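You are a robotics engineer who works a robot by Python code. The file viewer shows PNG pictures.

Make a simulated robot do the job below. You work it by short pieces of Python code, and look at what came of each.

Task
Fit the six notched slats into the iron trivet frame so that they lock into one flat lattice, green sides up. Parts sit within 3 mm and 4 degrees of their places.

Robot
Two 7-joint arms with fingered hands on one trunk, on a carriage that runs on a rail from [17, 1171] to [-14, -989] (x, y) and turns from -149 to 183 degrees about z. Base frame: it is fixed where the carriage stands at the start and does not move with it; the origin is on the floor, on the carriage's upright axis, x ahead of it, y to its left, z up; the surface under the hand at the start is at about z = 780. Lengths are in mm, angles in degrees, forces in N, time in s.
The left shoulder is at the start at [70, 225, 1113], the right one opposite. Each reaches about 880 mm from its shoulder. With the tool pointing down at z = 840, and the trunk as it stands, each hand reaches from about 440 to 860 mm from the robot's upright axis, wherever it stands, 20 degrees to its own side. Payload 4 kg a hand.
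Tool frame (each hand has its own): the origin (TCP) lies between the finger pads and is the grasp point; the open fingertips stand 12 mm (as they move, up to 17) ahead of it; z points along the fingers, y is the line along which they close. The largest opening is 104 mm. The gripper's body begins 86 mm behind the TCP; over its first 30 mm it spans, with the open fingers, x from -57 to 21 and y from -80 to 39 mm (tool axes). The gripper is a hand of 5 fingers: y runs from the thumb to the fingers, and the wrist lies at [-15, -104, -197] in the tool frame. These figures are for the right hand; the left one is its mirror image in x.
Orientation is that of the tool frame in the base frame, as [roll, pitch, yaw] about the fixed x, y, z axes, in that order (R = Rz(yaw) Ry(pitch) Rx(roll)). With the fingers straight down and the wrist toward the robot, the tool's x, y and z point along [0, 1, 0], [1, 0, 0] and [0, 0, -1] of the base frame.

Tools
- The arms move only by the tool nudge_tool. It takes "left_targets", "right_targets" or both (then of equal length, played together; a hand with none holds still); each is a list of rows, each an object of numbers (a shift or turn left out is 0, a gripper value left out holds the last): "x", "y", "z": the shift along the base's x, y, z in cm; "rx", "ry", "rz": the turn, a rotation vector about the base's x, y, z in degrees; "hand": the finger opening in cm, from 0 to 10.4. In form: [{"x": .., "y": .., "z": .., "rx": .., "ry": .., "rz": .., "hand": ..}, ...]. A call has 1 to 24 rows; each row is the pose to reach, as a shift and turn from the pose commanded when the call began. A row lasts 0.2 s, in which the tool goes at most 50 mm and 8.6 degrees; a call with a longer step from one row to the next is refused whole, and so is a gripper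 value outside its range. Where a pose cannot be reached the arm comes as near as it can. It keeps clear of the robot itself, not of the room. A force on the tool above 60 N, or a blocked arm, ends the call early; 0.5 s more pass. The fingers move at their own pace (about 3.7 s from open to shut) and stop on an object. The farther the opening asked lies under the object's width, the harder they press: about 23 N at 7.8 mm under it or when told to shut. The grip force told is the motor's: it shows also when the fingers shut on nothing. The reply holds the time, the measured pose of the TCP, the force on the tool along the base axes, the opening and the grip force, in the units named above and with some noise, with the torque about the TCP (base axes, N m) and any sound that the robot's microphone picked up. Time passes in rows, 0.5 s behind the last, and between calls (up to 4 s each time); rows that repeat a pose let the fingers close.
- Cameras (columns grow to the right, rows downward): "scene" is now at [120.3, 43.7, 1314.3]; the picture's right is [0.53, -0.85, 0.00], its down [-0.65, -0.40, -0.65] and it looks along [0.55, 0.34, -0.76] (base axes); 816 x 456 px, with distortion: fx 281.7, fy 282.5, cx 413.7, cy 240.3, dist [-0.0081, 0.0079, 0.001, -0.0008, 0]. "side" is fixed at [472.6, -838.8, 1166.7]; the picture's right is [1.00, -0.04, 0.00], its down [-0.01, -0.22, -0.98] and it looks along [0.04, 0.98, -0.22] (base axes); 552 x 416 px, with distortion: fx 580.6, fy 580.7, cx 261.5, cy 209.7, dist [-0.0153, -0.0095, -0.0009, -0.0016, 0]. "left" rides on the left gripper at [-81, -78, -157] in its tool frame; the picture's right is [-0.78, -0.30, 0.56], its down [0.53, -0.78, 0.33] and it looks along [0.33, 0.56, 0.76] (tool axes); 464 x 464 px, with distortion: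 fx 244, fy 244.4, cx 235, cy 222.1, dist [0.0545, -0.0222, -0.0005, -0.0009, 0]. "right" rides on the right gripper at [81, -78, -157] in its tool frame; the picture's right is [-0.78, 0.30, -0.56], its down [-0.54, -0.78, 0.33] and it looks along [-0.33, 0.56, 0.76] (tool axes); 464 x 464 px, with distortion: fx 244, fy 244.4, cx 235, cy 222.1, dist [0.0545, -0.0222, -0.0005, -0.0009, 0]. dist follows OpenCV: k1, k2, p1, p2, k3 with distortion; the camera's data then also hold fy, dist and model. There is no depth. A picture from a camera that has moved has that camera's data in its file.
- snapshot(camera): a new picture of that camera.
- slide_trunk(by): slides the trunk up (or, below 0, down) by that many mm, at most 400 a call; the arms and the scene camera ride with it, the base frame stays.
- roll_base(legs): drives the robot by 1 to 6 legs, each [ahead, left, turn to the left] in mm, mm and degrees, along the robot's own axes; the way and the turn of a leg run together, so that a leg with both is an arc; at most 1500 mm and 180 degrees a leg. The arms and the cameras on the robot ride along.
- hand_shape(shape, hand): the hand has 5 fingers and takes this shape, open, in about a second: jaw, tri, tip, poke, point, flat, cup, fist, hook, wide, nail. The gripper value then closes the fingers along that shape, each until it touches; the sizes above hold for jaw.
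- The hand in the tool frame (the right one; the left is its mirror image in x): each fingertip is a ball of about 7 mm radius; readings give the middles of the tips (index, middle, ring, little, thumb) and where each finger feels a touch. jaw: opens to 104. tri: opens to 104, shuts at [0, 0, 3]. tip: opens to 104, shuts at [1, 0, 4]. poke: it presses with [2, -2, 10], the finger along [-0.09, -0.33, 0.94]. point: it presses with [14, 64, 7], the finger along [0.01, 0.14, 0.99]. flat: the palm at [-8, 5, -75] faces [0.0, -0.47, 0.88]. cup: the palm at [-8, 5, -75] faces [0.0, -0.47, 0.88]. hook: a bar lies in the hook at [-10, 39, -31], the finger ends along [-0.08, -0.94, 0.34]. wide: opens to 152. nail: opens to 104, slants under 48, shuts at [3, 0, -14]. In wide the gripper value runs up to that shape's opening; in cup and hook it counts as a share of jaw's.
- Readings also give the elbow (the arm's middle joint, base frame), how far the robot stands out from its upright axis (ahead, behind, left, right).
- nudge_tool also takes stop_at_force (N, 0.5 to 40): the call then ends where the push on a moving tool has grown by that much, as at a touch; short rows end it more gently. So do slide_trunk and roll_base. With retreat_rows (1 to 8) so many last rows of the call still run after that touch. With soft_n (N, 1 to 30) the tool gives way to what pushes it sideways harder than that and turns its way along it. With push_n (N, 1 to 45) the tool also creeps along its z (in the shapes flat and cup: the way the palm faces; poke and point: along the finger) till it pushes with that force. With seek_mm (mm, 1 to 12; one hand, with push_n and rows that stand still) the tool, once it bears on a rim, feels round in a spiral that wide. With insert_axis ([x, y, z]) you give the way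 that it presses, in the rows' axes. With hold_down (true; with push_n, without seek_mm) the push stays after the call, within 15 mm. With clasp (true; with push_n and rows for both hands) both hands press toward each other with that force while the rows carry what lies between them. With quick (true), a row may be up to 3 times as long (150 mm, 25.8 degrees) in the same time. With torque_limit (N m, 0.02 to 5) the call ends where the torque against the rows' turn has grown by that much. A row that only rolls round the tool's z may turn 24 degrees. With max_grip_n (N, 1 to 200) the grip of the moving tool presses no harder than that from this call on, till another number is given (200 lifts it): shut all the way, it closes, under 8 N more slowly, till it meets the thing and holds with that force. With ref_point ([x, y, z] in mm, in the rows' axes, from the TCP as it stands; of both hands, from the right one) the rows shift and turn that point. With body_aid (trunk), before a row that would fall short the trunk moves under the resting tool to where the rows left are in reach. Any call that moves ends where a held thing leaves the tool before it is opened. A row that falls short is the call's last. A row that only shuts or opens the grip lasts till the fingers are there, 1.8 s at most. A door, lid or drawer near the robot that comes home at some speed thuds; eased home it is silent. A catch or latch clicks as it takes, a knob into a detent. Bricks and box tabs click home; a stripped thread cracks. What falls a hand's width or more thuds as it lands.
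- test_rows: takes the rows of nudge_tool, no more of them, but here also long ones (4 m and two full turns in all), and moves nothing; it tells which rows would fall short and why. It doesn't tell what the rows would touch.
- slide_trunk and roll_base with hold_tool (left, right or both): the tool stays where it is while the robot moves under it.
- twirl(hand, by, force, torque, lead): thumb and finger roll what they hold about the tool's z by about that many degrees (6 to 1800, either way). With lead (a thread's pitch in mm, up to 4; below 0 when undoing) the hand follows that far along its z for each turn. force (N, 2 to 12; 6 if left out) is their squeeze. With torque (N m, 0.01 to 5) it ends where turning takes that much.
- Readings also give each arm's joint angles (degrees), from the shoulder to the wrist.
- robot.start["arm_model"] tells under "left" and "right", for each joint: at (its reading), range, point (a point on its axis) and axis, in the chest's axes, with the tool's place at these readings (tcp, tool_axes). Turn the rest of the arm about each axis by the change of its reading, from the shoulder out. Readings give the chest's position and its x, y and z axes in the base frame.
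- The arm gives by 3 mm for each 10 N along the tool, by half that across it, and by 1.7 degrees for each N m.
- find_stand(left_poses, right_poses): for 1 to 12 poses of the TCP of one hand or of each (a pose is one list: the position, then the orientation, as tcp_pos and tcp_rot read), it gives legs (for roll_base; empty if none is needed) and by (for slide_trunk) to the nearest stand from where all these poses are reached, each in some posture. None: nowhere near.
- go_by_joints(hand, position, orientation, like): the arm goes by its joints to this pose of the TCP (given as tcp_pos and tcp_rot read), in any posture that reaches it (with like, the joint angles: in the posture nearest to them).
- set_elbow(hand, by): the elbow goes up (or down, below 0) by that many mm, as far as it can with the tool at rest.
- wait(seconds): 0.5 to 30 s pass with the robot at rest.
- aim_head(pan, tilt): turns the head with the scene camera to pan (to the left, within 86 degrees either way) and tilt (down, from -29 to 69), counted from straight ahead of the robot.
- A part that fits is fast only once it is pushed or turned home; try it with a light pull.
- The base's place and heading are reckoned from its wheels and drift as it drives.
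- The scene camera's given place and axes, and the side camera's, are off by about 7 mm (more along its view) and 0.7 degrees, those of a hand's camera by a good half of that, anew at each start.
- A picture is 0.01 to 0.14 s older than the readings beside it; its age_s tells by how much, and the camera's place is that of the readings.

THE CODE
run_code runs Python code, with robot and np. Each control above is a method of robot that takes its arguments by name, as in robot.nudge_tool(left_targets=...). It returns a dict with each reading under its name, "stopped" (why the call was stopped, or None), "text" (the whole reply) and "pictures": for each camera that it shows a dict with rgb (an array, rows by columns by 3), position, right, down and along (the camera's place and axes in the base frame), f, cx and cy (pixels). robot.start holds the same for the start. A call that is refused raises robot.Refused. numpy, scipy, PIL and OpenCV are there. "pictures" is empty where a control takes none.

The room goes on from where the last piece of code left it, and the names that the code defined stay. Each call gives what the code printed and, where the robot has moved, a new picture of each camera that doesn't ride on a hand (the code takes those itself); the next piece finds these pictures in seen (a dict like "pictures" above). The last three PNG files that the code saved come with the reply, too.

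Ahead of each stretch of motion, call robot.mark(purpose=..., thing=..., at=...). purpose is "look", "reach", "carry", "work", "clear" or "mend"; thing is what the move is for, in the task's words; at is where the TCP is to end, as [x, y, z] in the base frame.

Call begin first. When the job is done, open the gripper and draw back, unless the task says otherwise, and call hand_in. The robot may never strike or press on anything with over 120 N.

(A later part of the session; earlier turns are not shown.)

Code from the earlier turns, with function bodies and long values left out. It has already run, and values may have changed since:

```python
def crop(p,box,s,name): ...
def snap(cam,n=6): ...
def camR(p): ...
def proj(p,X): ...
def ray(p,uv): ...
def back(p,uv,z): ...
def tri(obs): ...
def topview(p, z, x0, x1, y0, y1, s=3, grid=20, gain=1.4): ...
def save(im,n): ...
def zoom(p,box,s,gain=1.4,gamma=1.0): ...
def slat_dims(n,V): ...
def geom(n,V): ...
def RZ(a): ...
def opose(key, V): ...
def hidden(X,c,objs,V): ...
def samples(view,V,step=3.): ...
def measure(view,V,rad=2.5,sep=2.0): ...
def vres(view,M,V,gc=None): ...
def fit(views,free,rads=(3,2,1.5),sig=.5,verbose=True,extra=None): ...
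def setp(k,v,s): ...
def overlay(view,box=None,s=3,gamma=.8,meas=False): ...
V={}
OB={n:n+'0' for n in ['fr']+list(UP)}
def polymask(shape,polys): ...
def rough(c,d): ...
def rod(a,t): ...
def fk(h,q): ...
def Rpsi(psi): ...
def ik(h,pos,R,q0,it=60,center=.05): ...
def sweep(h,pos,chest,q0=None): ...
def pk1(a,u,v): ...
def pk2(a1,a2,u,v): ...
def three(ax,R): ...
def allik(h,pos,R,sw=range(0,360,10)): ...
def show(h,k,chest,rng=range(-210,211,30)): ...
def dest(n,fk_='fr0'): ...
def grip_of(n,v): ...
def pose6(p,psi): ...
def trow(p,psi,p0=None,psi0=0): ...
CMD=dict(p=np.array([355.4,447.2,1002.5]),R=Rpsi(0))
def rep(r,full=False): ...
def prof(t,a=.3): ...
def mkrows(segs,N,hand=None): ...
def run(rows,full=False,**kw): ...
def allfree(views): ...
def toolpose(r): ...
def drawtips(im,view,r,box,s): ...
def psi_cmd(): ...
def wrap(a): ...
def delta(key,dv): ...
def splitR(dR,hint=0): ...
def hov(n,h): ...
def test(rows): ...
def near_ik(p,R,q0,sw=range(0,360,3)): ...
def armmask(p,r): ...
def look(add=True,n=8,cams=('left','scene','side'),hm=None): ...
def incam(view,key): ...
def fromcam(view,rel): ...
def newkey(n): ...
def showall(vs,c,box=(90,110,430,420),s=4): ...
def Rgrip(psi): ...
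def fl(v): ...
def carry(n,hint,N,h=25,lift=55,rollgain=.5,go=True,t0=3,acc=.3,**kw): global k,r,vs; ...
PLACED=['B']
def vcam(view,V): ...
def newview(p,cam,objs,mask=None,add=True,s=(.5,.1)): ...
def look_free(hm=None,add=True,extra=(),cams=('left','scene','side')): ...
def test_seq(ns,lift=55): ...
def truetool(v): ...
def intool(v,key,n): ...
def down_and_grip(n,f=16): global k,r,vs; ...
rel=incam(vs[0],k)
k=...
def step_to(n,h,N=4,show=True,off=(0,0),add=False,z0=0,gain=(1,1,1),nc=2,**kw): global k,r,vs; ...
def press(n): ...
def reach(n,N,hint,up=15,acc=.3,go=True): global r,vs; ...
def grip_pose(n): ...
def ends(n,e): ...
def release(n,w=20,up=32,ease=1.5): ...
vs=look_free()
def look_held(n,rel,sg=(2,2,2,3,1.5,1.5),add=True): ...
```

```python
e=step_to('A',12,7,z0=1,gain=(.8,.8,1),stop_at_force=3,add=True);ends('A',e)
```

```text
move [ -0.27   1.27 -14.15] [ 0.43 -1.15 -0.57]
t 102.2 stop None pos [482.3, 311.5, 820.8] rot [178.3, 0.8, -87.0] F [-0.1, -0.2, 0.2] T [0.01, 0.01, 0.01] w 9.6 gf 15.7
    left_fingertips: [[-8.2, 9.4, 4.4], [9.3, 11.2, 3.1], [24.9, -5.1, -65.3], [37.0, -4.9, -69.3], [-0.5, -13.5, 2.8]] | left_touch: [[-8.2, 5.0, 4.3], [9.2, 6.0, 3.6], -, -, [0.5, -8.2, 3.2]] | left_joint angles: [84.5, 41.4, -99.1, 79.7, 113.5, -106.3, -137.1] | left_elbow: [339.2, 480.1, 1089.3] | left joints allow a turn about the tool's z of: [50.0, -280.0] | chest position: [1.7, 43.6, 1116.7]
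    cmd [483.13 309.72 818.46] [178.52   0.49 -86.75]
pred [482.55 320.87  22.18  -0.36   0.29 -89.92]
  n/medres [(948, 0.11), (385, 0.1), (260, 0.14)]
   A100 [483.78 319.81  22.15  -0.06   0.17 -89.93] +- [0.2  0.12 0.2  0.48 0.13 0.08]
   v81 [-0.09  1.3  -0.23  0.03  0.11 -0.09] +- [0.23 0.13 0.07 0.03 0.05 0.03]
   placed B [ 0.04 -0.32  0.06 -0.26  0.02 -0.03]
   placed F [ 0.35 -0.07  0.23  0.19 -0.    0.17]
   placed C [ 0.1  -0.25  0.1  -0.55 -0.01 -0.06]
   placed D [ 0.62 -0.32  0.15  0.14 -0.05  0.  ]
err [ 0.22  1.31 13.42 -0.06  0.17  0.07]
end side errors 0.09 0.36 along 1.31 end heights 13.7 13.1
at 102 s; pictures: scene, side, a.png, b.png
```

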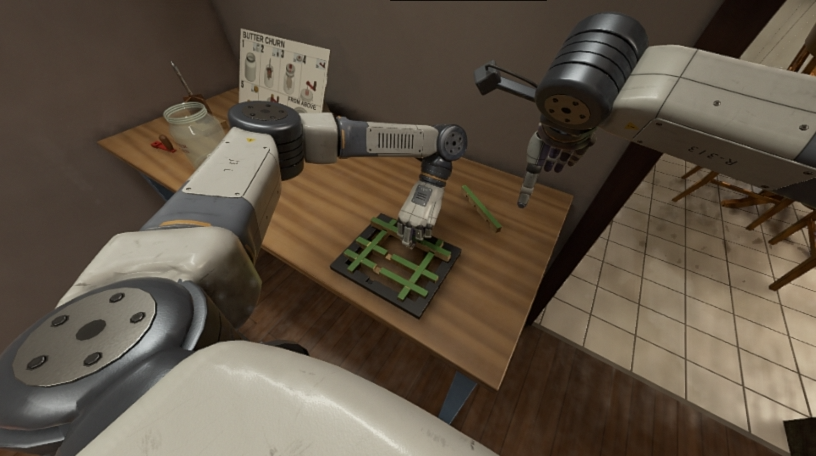

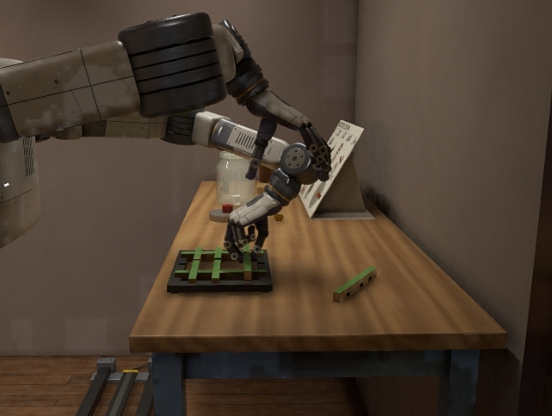

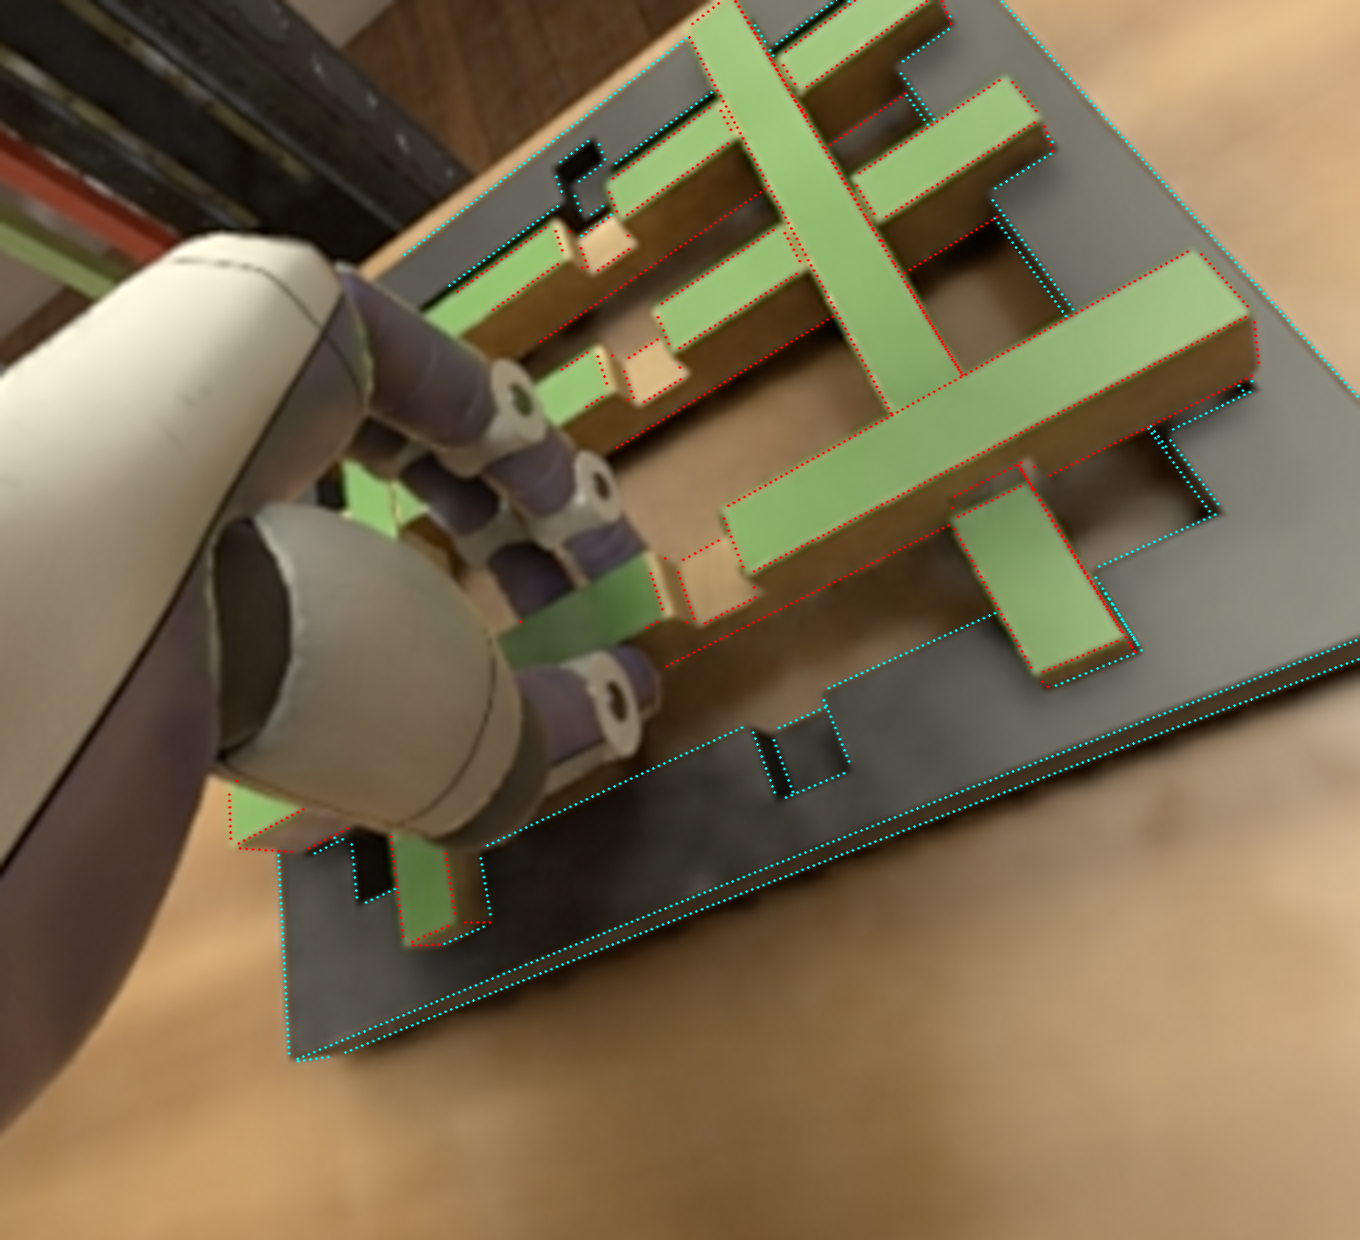

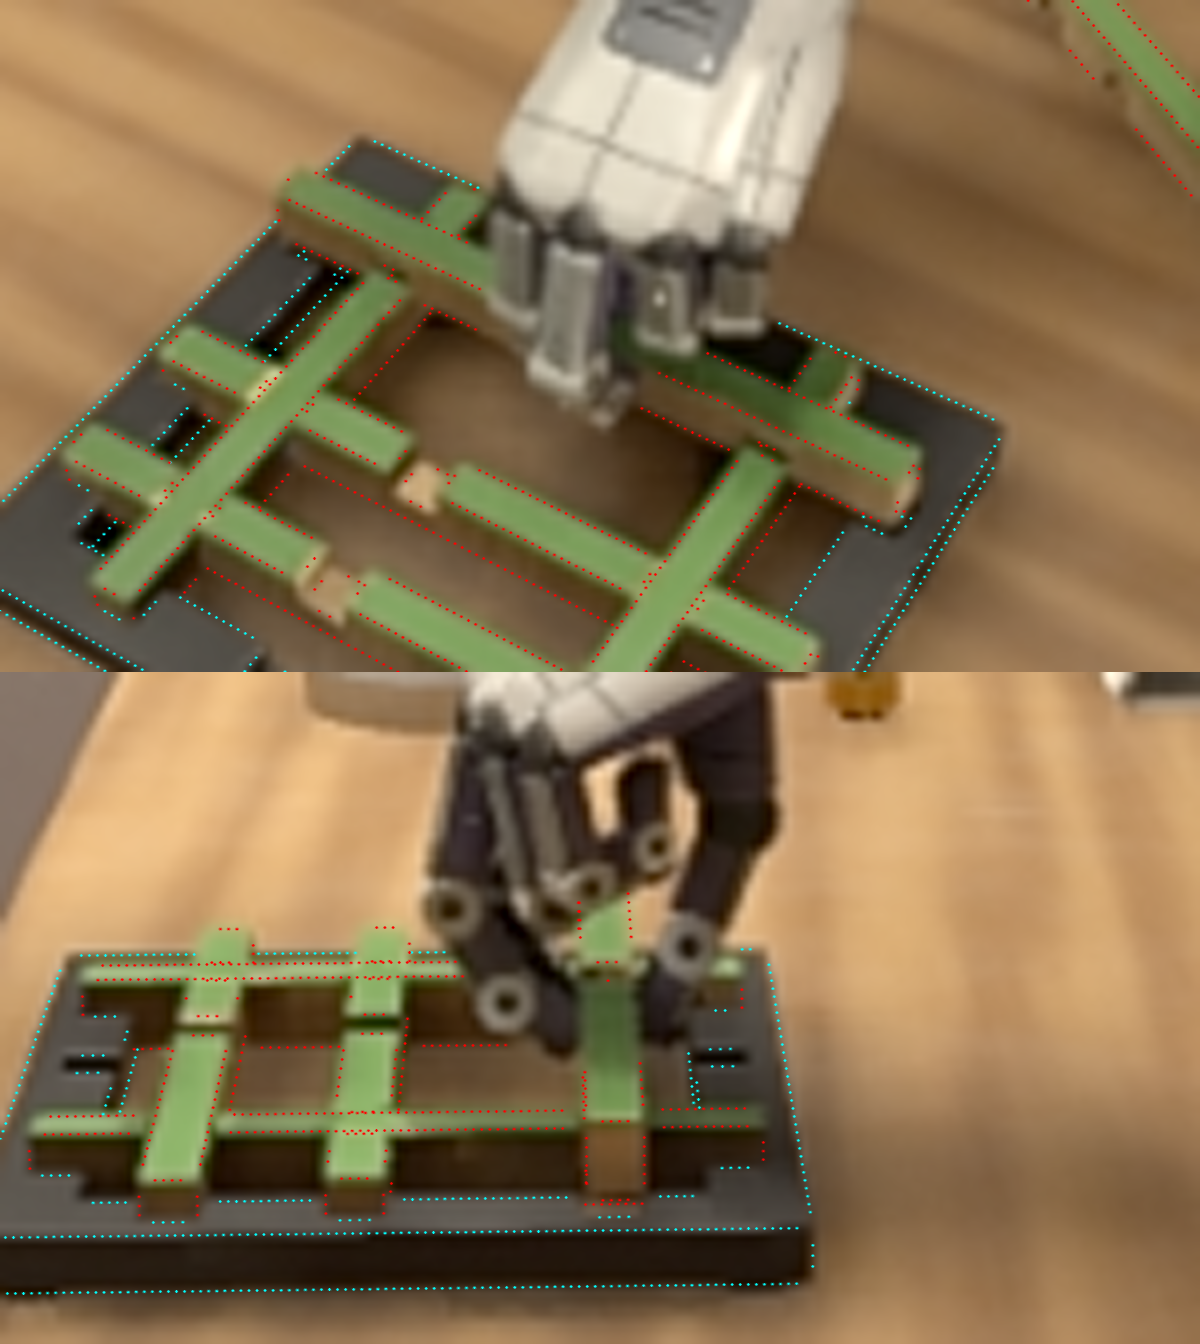

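```python
import inspect
e=step_to('A',10.7,3,off=(0.1,0),gain=(0,0,.5),stop_at_force=3); ends('A',e)
```

```text
move [-0.13 -1.31 -2.72] [ 0.   -0.   -0.04]
t 103.1 stop None pos [483.3, 309.8, 817.4] rot [178.3, 0.8, -87.0] F [0.4, 0.0, 0.6] T [-0.01, -0.03, 0.02] w 9.6 gf 16.5
    left_fingertips: [[-8.2, 9.4, 4.4], [9.3, 11.2, 3.1], [24.9, -5.1, -65.3], [37.0, -4.9, -69.3], [-0.5, -13.5, 2.8]] | left_touch: [[-6.8, 4.8, 3.9], [9.3, 6.3, 2.8], -, -, [-0.4, -7.5, 3.0]] | left_joint angles: [84.1, 40.9, -99.0, 79.2, 113.3, -106.0, -137.2] | left_elbow: [338.1, 475.4, 1086.7] | left joints allow a turn about the tool's z of: [50.0, -280.0] | chest position: [1.8, 43.7, 1116.7]
    cmd [483.16 309.65 817.08] [178.52   0.49 -86.79]
pred [483.42 316.67  19.34  -0.09   0.11 -89.95]
  n/medres [(841, 0.13), (388, 0.1), (249, 0.16)]
   A105 [483.56 318.95  19.88   1.16   0.56 -89.97] +- [0.23 0.21 0.31 0.47 0.17 0.1 ]
   v83 [ 0.8  -2.    1.57  0.31 -0.23 -0.13] +- [0.25 0.15 0.09 0.04 0.06 0.03]
   placed B [-0.87  0.2   0.71 -0.02  0.03  0.08]
   placed F [0.32 0.02 0.2  0.12 0.   0.23]
   placed C [-0.34  0.21  0.5  -0.36 -0.02  0.  ]
   placed D [ 0.52 -0.13  0.18  0.1   0.01 -0.02]
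err [ 0.01  0.44 11.16  1.16  0.56  0.03]
end side errors -0.04 0.06 along 0.44 end heights 12.2 10.1
at 103 s; pictures: scene, side, a.png, b.png
```

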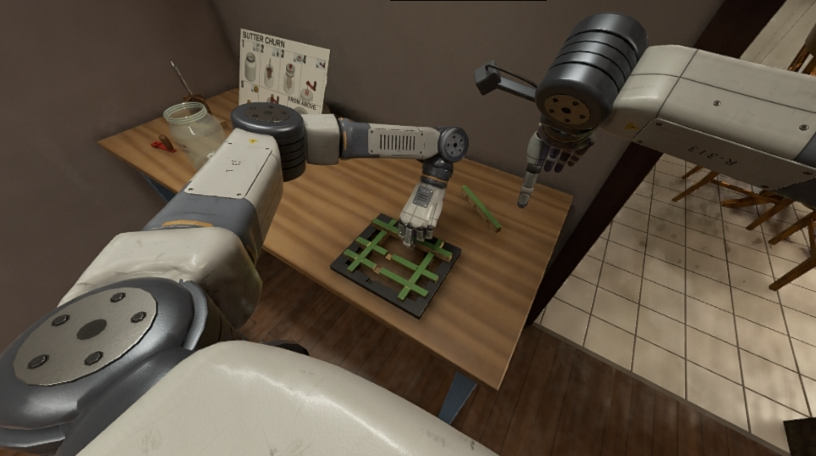

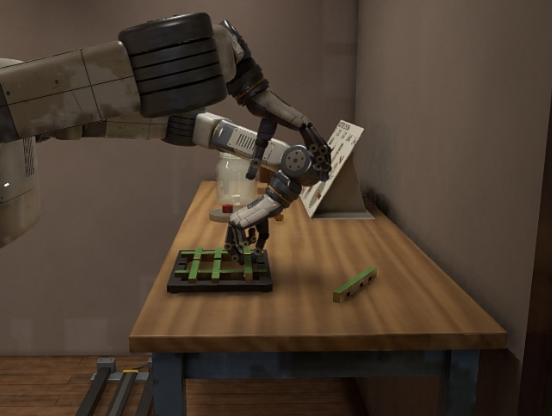

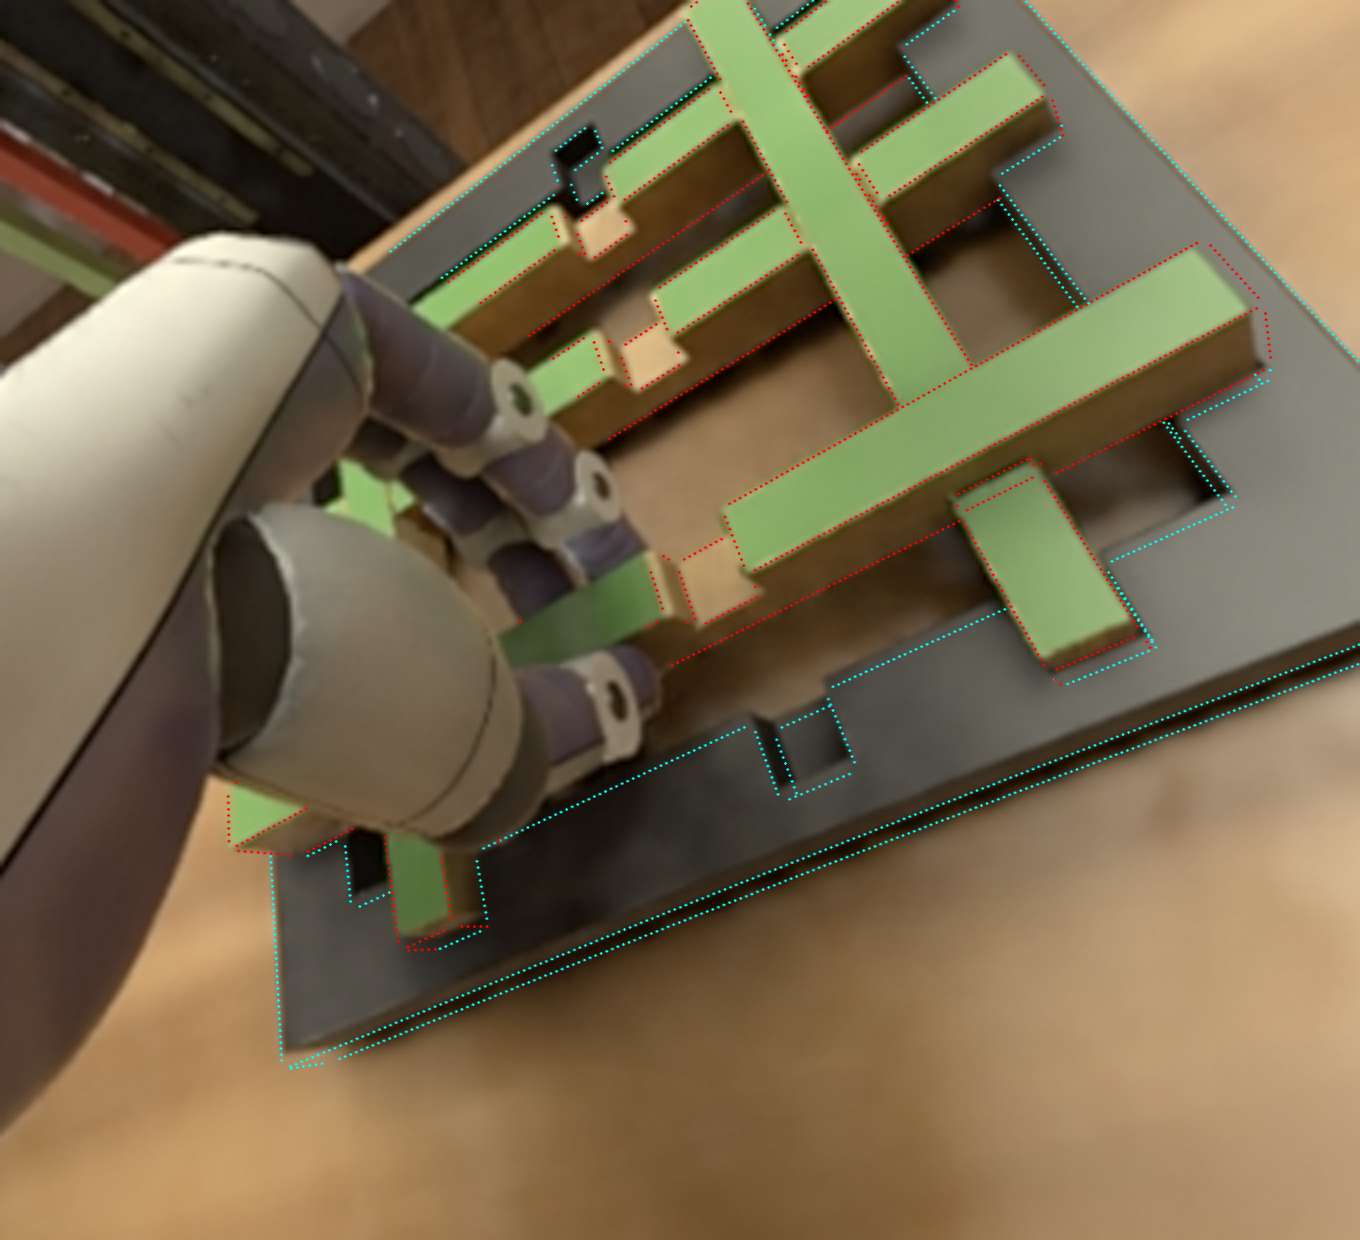

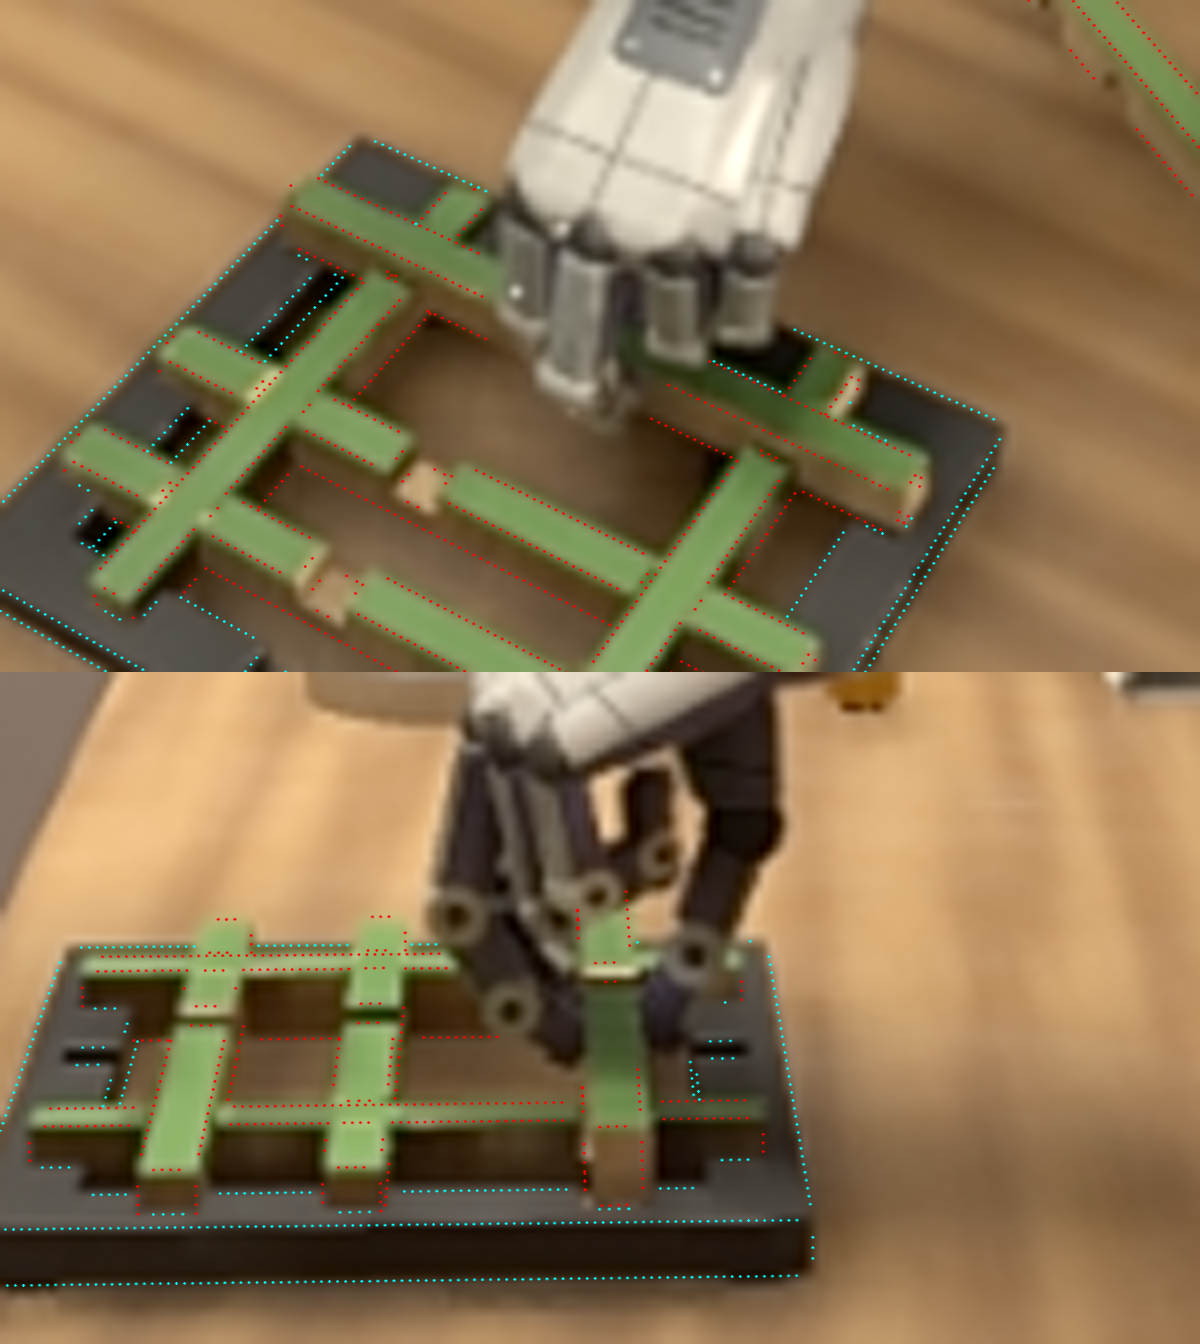

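```python
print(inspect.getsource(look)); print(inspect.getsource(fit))
print([ (kk,V[kk]) for kk in list(V)[-30:] if kk.startswith('v') or kk.startswith('A')])
rel=incam(vs[0],k)
vs,k=look_held('A',rel,add=False);e=V[k]-hov('A',0);e[5]=wrap(e[5]);print('err',e);ends('A',e)
showall(vs,CMD['p'])
```

```text
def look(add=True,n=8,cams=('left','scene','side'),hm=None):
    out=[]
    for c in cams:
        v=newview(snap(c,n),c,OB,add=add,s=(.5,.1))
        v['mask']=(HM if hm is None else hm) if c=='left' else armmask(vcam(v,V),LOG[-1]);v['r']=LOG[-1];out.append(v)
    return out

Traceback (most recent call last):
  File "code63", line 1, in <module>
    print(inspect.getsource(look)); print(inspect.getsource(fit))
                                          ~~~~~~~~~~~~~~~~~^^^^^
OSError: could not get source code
at 103 s; pictures: none, as the robot has not moved
```

```python
for kk in list(V)[-45:]:
    if kk.startswith('v') or kk.startswith('A'): print(kk,V[kk])
rel=incam(vs[0],k)
vs,k=look_held('A',rel,add=False);e=V[k]-hov('A',0);e[5]=wrap(e[5]);print('err',e);ends('A',e)
showall(vs,CMD['p'])
```

```text
v69 [-0.16  1.16  0.1   0.03 -0.13 -0.04]
v70 [-0.   -0.23  0.31 -0.01  0.01 -0.02]
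v71 [-0.43  0.51  0.53  0.04 -0.08  0.07]
v72 [-0.01 -0.21  0.29 -0.01  0.01 -0.02]
v73 [-0.56  1.3   0.42  0.08 -0.07 -0.12]
v74 [-0.04 -0.18  0.29 -0.01  0.01 -0.02]
v75 [ 0.26 -0.53  2.    0.06 -0.01 -0.15]
v76 [-0.02 -0.22  0.31 -0.01  0.01 -0.02]
A94 [510.48 554.46  -0.06   0.53  -0.12  16.36]
v77 [-0.11  0.47  0.59  0.05 -0.07 -0.04]
v78 [ 0.03 -0.22  0.3  -0.01  0.01 -0.01]
v79 [-0.26  0.93 -0.08 -0.03  0.06 -0.08]
v80 [ 0.03 -0.14  0.2  -0.02  0.01 -0.01]
A95 [483.4  317.11  34.81  -1.45  -0.53 -89.43]
v81 [-0.09  1.3  -0.23  0.03  0.11 -0.09]
v82 [ 0.03 -0.13  0.17 -0.02  0.01 -0.01]
A100 [483.78 319.81  22.15  -0.06   0.17 -89.93]
v83 [ 0.8  -2.    1.57  0.31 -0.23 -0.13]
v84 [-0.12 -0.05  0.14 -0.02  0.01 -0.02]
A105 [483.56 318.95  19.88   1.16   0.56 -89.97]
pred [484.66 317.77  21.35   0.76   0.53 -89.97]
  n/medres [(831, 0.12), (389, 0.11), (249, 0.17)]
   A110 [483.65 319.02  19.97   1.24   0.58 -89.98] +- [0.23 0.22 0.32 0.47 0.18 0.1 ]
   v85 [ 0.83 -1.97  1.58  0.3  -0.22 -0.12] +- [0.25 0.16 0.09 0.04 0.06 0.03]
   placed B [-1.01  0.38  0.61 -0.18  0.02  0.11]
   placed F [ 0.3   0.07  0.22  0.14 -0.01  0.26]
   placed C [-0.44  0.42  0.46 -0.46 -0.02  0.02]
   placed D [ 0.47 -0.1   0.19  0.16  0.01 -0.02]
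err [ 0.1   0.52 11.25  1.24  0.58  0.02]
end side errors 0.05 0.14 along 0.52 end heights 12.3 10.2
at 103 s; pictures: a.png, b.png
```

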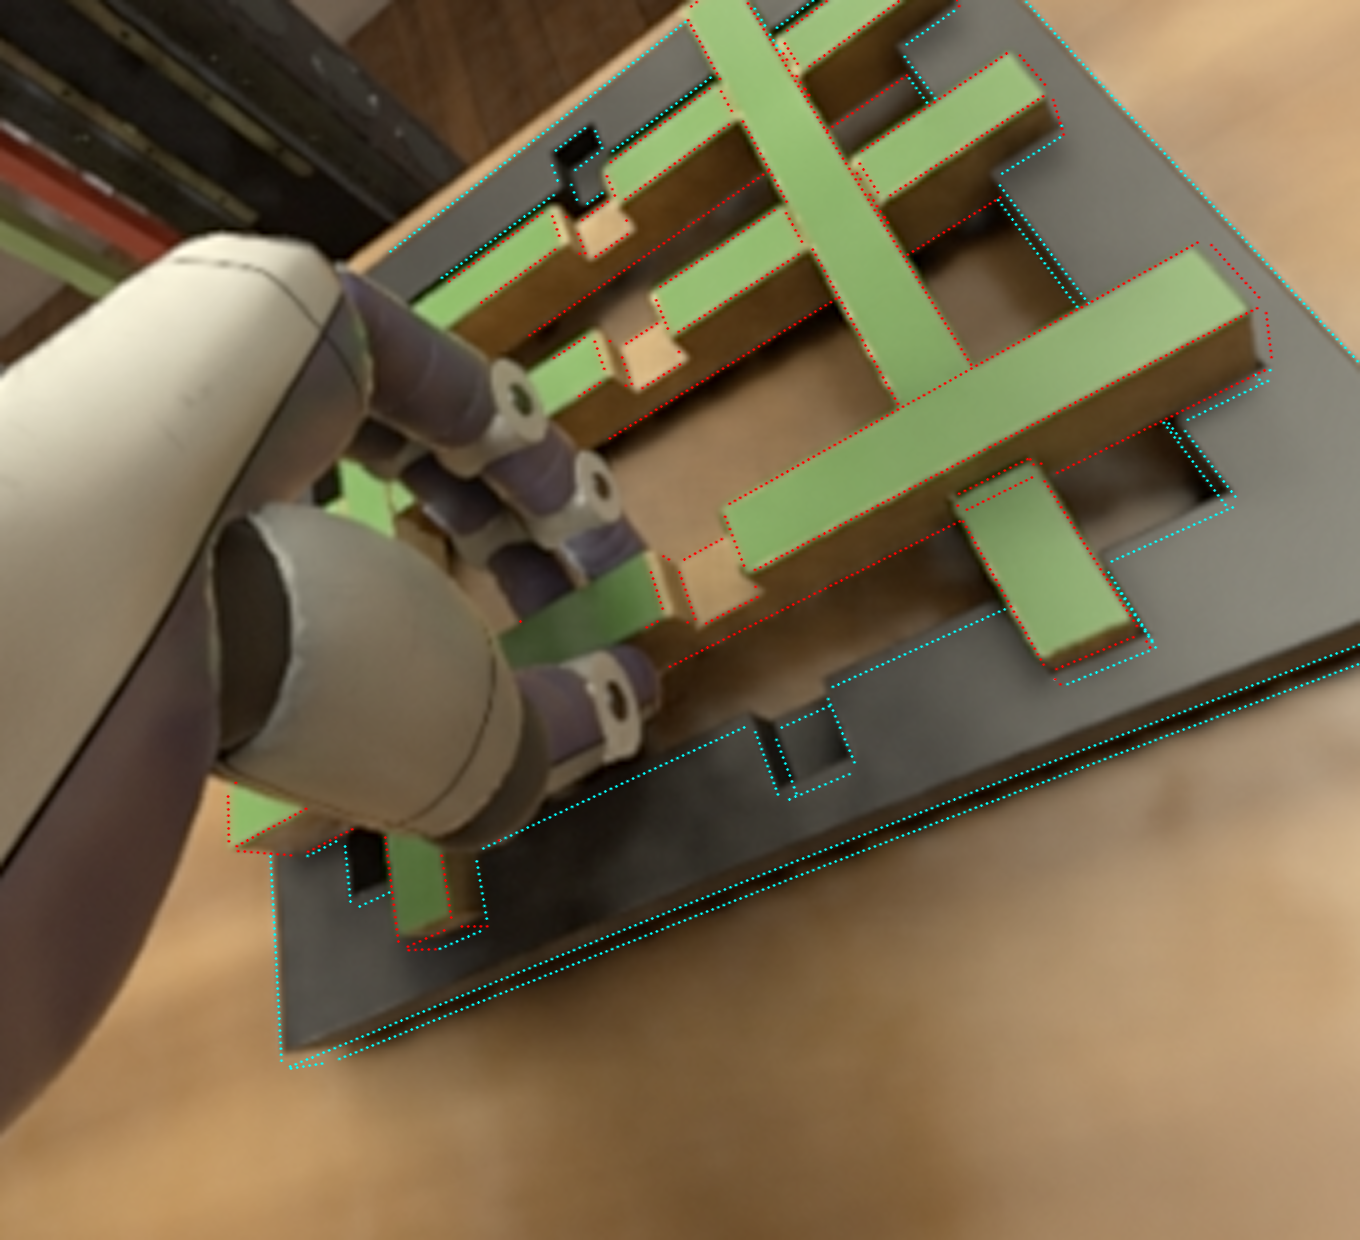

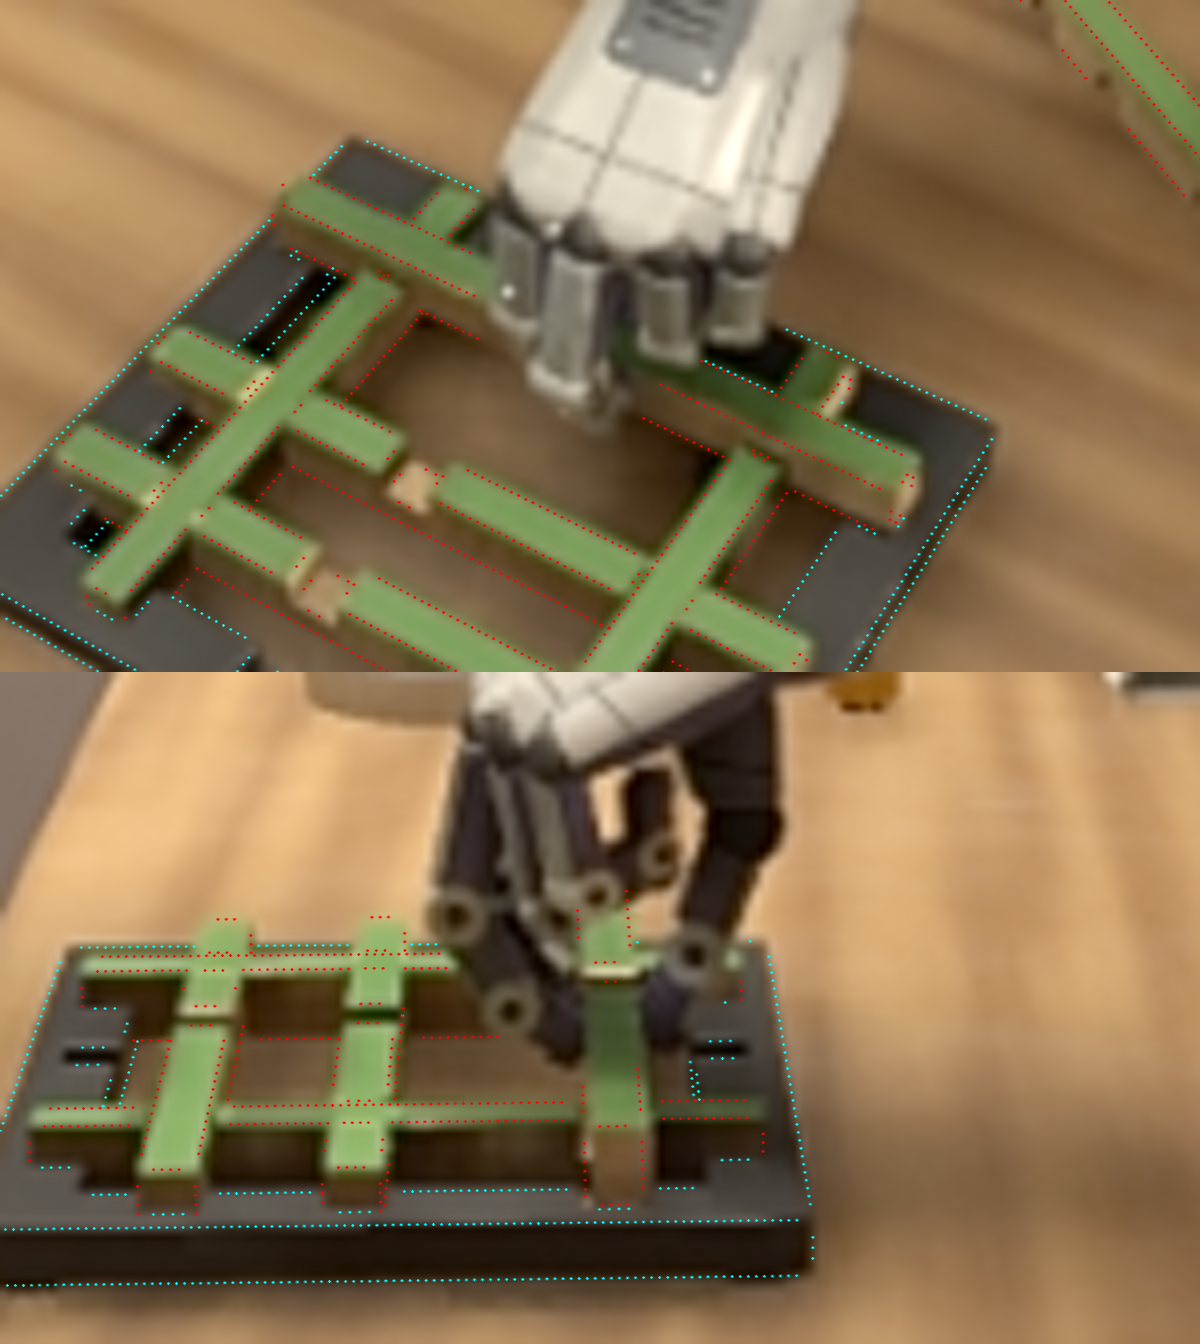

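```python
ck=vs[0]['ck'][1]
def refit(init,n='A'):
    V[ck]=np.array(init,float)
    for m in PLACED: 
        setp(OB[m],np.r_[hov(m,0)[:2],8.9,0,0,hov(m,0)[5]],[.5,.5,.3,.5,.15,.2])
    setp(k,hov(n,11)+[0,1,0,0,0,0],(2,2,2,3,1.5,1.5))
    fit(vs[:1],[ck,k],rads=(5,4,3),verbose=False)
    fit(vs,[k,ck,vs[1]['ck'][1]]+[OB[m] for m in PLACED],rads=(3,2,1.5,1.2),verbose=[k,ck])
    for m in PLACED: print('   placed',m,V[OB[m]]-hov(m,0))
    e=V[k]-hov(n,0);print('err',e);ends(n,e);return e
e=refit([0,2.5,0,0.03,.1,-.1])
showall(vs,CMD['p'])
```

```text
n/medres [(940, 0.12), (394, 0.1), (254, 0.13)]
   A110 [485.09 317.75  18.66   0.46   0.02 -89.7 ] +- [0.2  0.12 0.21 0.5  0.14 0.08]
   v85 [ 1.34  0.95 -0.61  0.02 -0.07  0.03] +- [0.23 0.13 0.07 0.03 0.05 0.03]
   placed B [ 0.05 -0.13  0.08 -0.14  0.01 -0.05]
   placed F [ 0.29 -0.06  0.24  0.19 -0.    0.02]
   placed C [ 0.06 -0.14  0.06 -0.6  -0.01 -0.04]
   placed D [ 0.53 -0.27  0.13  0.24  0.02 -0.03]
err [ 1.54 -0.76  9.94  0.46  0.02  0.3 ]
end side errors 0.98 2.1 along -0.76 end heights 10.0 9.9
at 103 s; pictures: a.png, b.png
```

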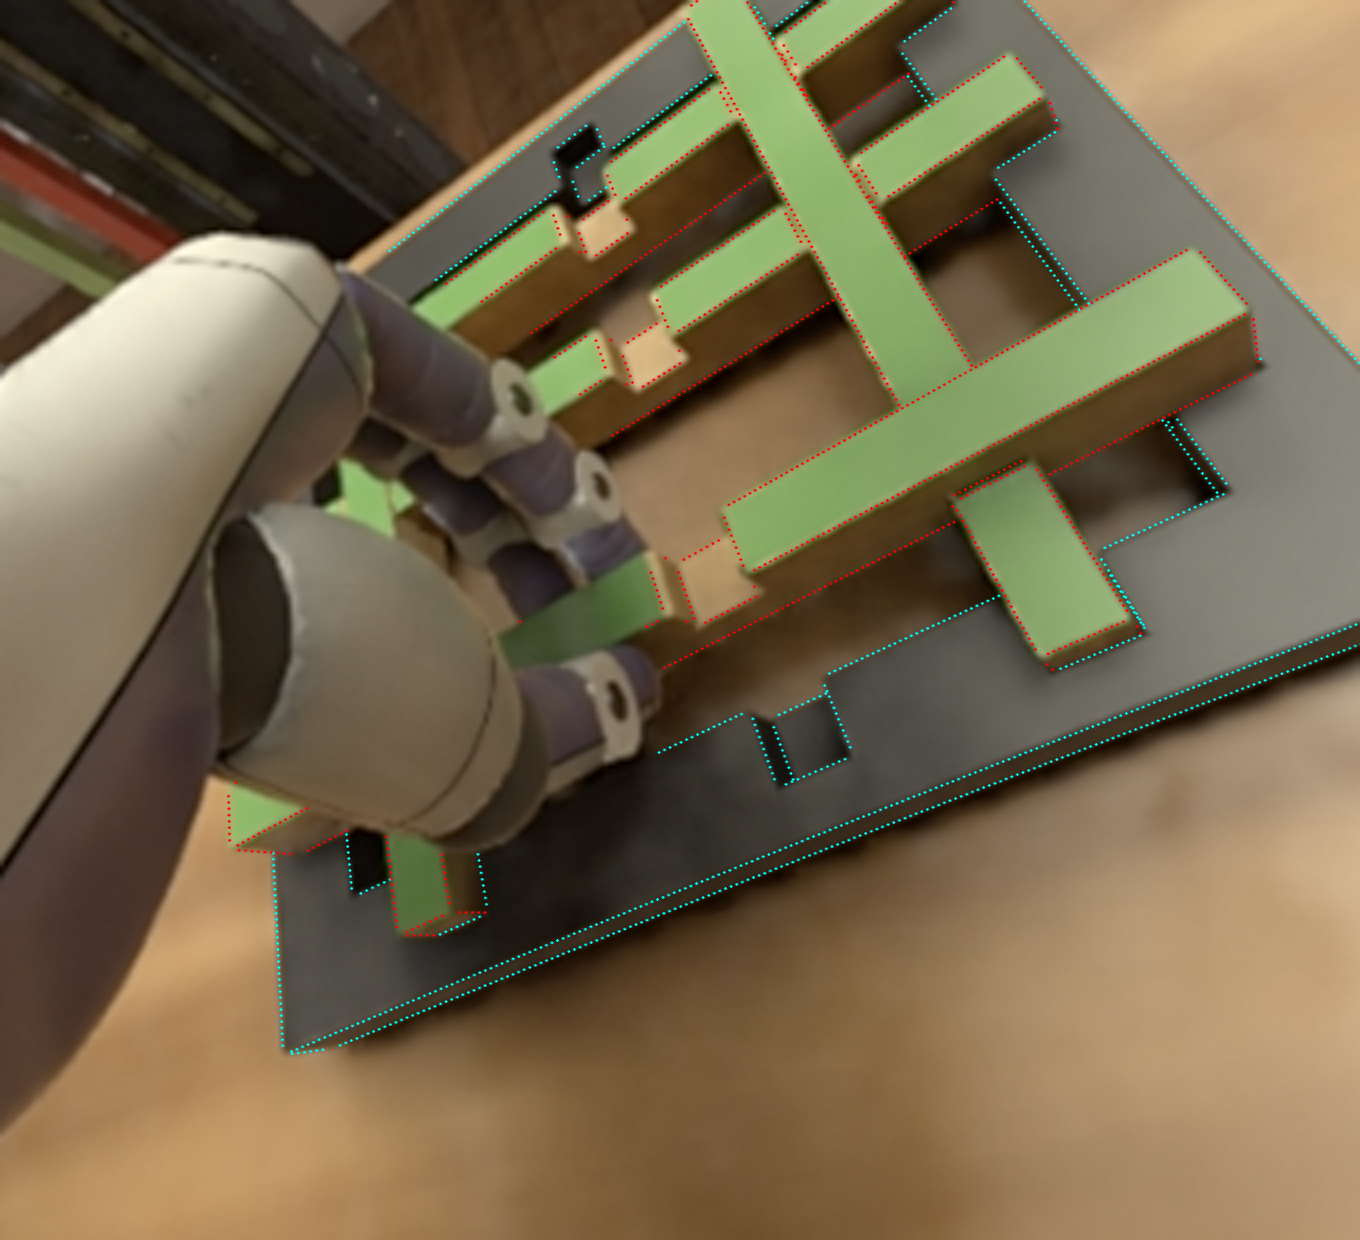

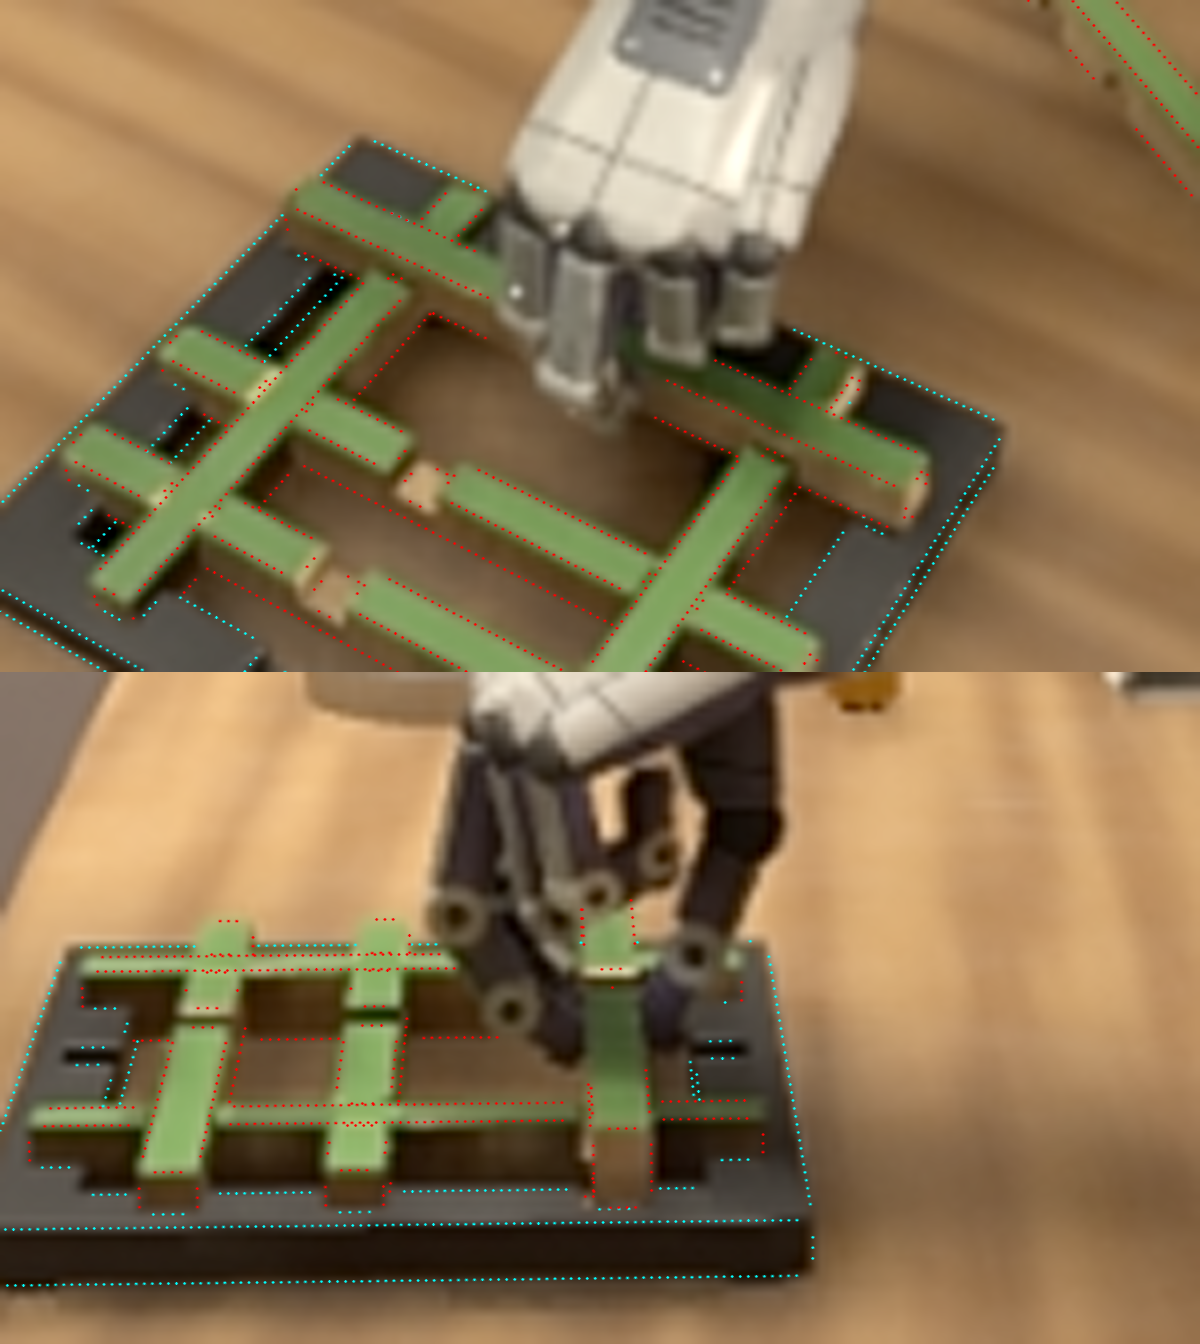

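```python
def look_held(n,rel,sg=(2,2,2,3,1.5,1.5),add=True):
    k=newkey(n);OB[n]=k;ks=[]
    for m in PLACED:
        if m!=n: km=newkey(m);setp(km,np.r_[V[OB[m]][:2],8.9,0,0,V[OB[m]][5]],[.5,.5,.3,.5,.15,.2]);OB[m]=km;ks.append(km)
    vs=look(add);setp(k,fromcam(vs[0],rel),sg);print('pred',V[k])
    for rad in (5,4,3):
        fit(vs[:1],[vs[0]['ck'][1],k],rads=(rad,),verbose=False);setp(k,fromcam(vs[0],rel),sg)
    fit(vs[:1],[k],rads=(8,5),verbose=False)
    fit(vs,[k,vs[0]['ck'][1],vs[1]['ck'][1]]+ks,rads=(3,2,1.5,1.2),verbose=[k,vs[0]['ck'][1]])
    for m in PLACED: print('   placed',m,V[OB[m]]-hov(m,0))
    return vs,k
e=step_to('A',10.0,2,off=(0.35,-0.2),gain=(0,0,.7),stop_at_force=3); ends('A',e)
```

```text
move [-1.22  0.56  0.06] [-0.    0.   -0.21]
t 103.8 stop None pos [481.1, 308.5, 816.5] rot [178.3, 0.8, -87.0] F [0.4, 0.2, -0.2] T [0.0, 0.0, 0.0] w 9.6 gf 16.0
    left_fingertips: [[-8.2, 9.4, 4.4], [9.3, 11.2, 3.1], [24.9, -5.1, -65.3], [37.0, -4.9, -69.3], [-0.5, -13.5, 2.8]] | left_touch: [[-7.8, 4.8, 4.0], [8.9, 5.7, 3.0], -, -, [-0.1, -8.3, 3.1]] | left_joint angles: [84.1, 41.2, -99.0, 79.6, 113.3, -105.9, -137.0] | left_elbow: [337.6, 479.6, 1083.2] | left joints allow a turn about the tool's z of: [50.0, -280.0] | chest position: [1.8, 43.6, 1116.6]
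    cmd [483.24 309.38 816.29] [178.52   0.49 -87.  ]
pred [482.35 319.    18.17   0.46   0.04 -89.65]
  n/medres [(949, 0.11), (386, 0.1), (256, 0.14)]
   A115 [483.52 318.13  18.44  -0.46   0.03 -89.78] +- [0.22 0.12 0.21 0.54 0.14 0.08]
   v87 [-0.2   1.41 -0.78 -0.01  0.08 -0.04] +- [0.23 0.13 0.07 0.03 0.05 0.03]
   placed B [ 0.09 -0.23  0.08 -0.18  0.   -0.09]
   placed F [ 0.4  -0.09  0.22  0.17 -0.    0.04]
   placed C [ 0.09 -0.19  0.08 -0.61 -0.01 -0.06]
   placed D [ 0.69 -0.27  0.16  0.14 -0.03 -0.03]
err [-0.04 -0.37  9.72 -0.46  0.03  0.22]
end side errors -0.45 0.38 along -0.37 end heights 9.8 9.7
at 104 s; pictures: scene, side, a.png, b.png
```

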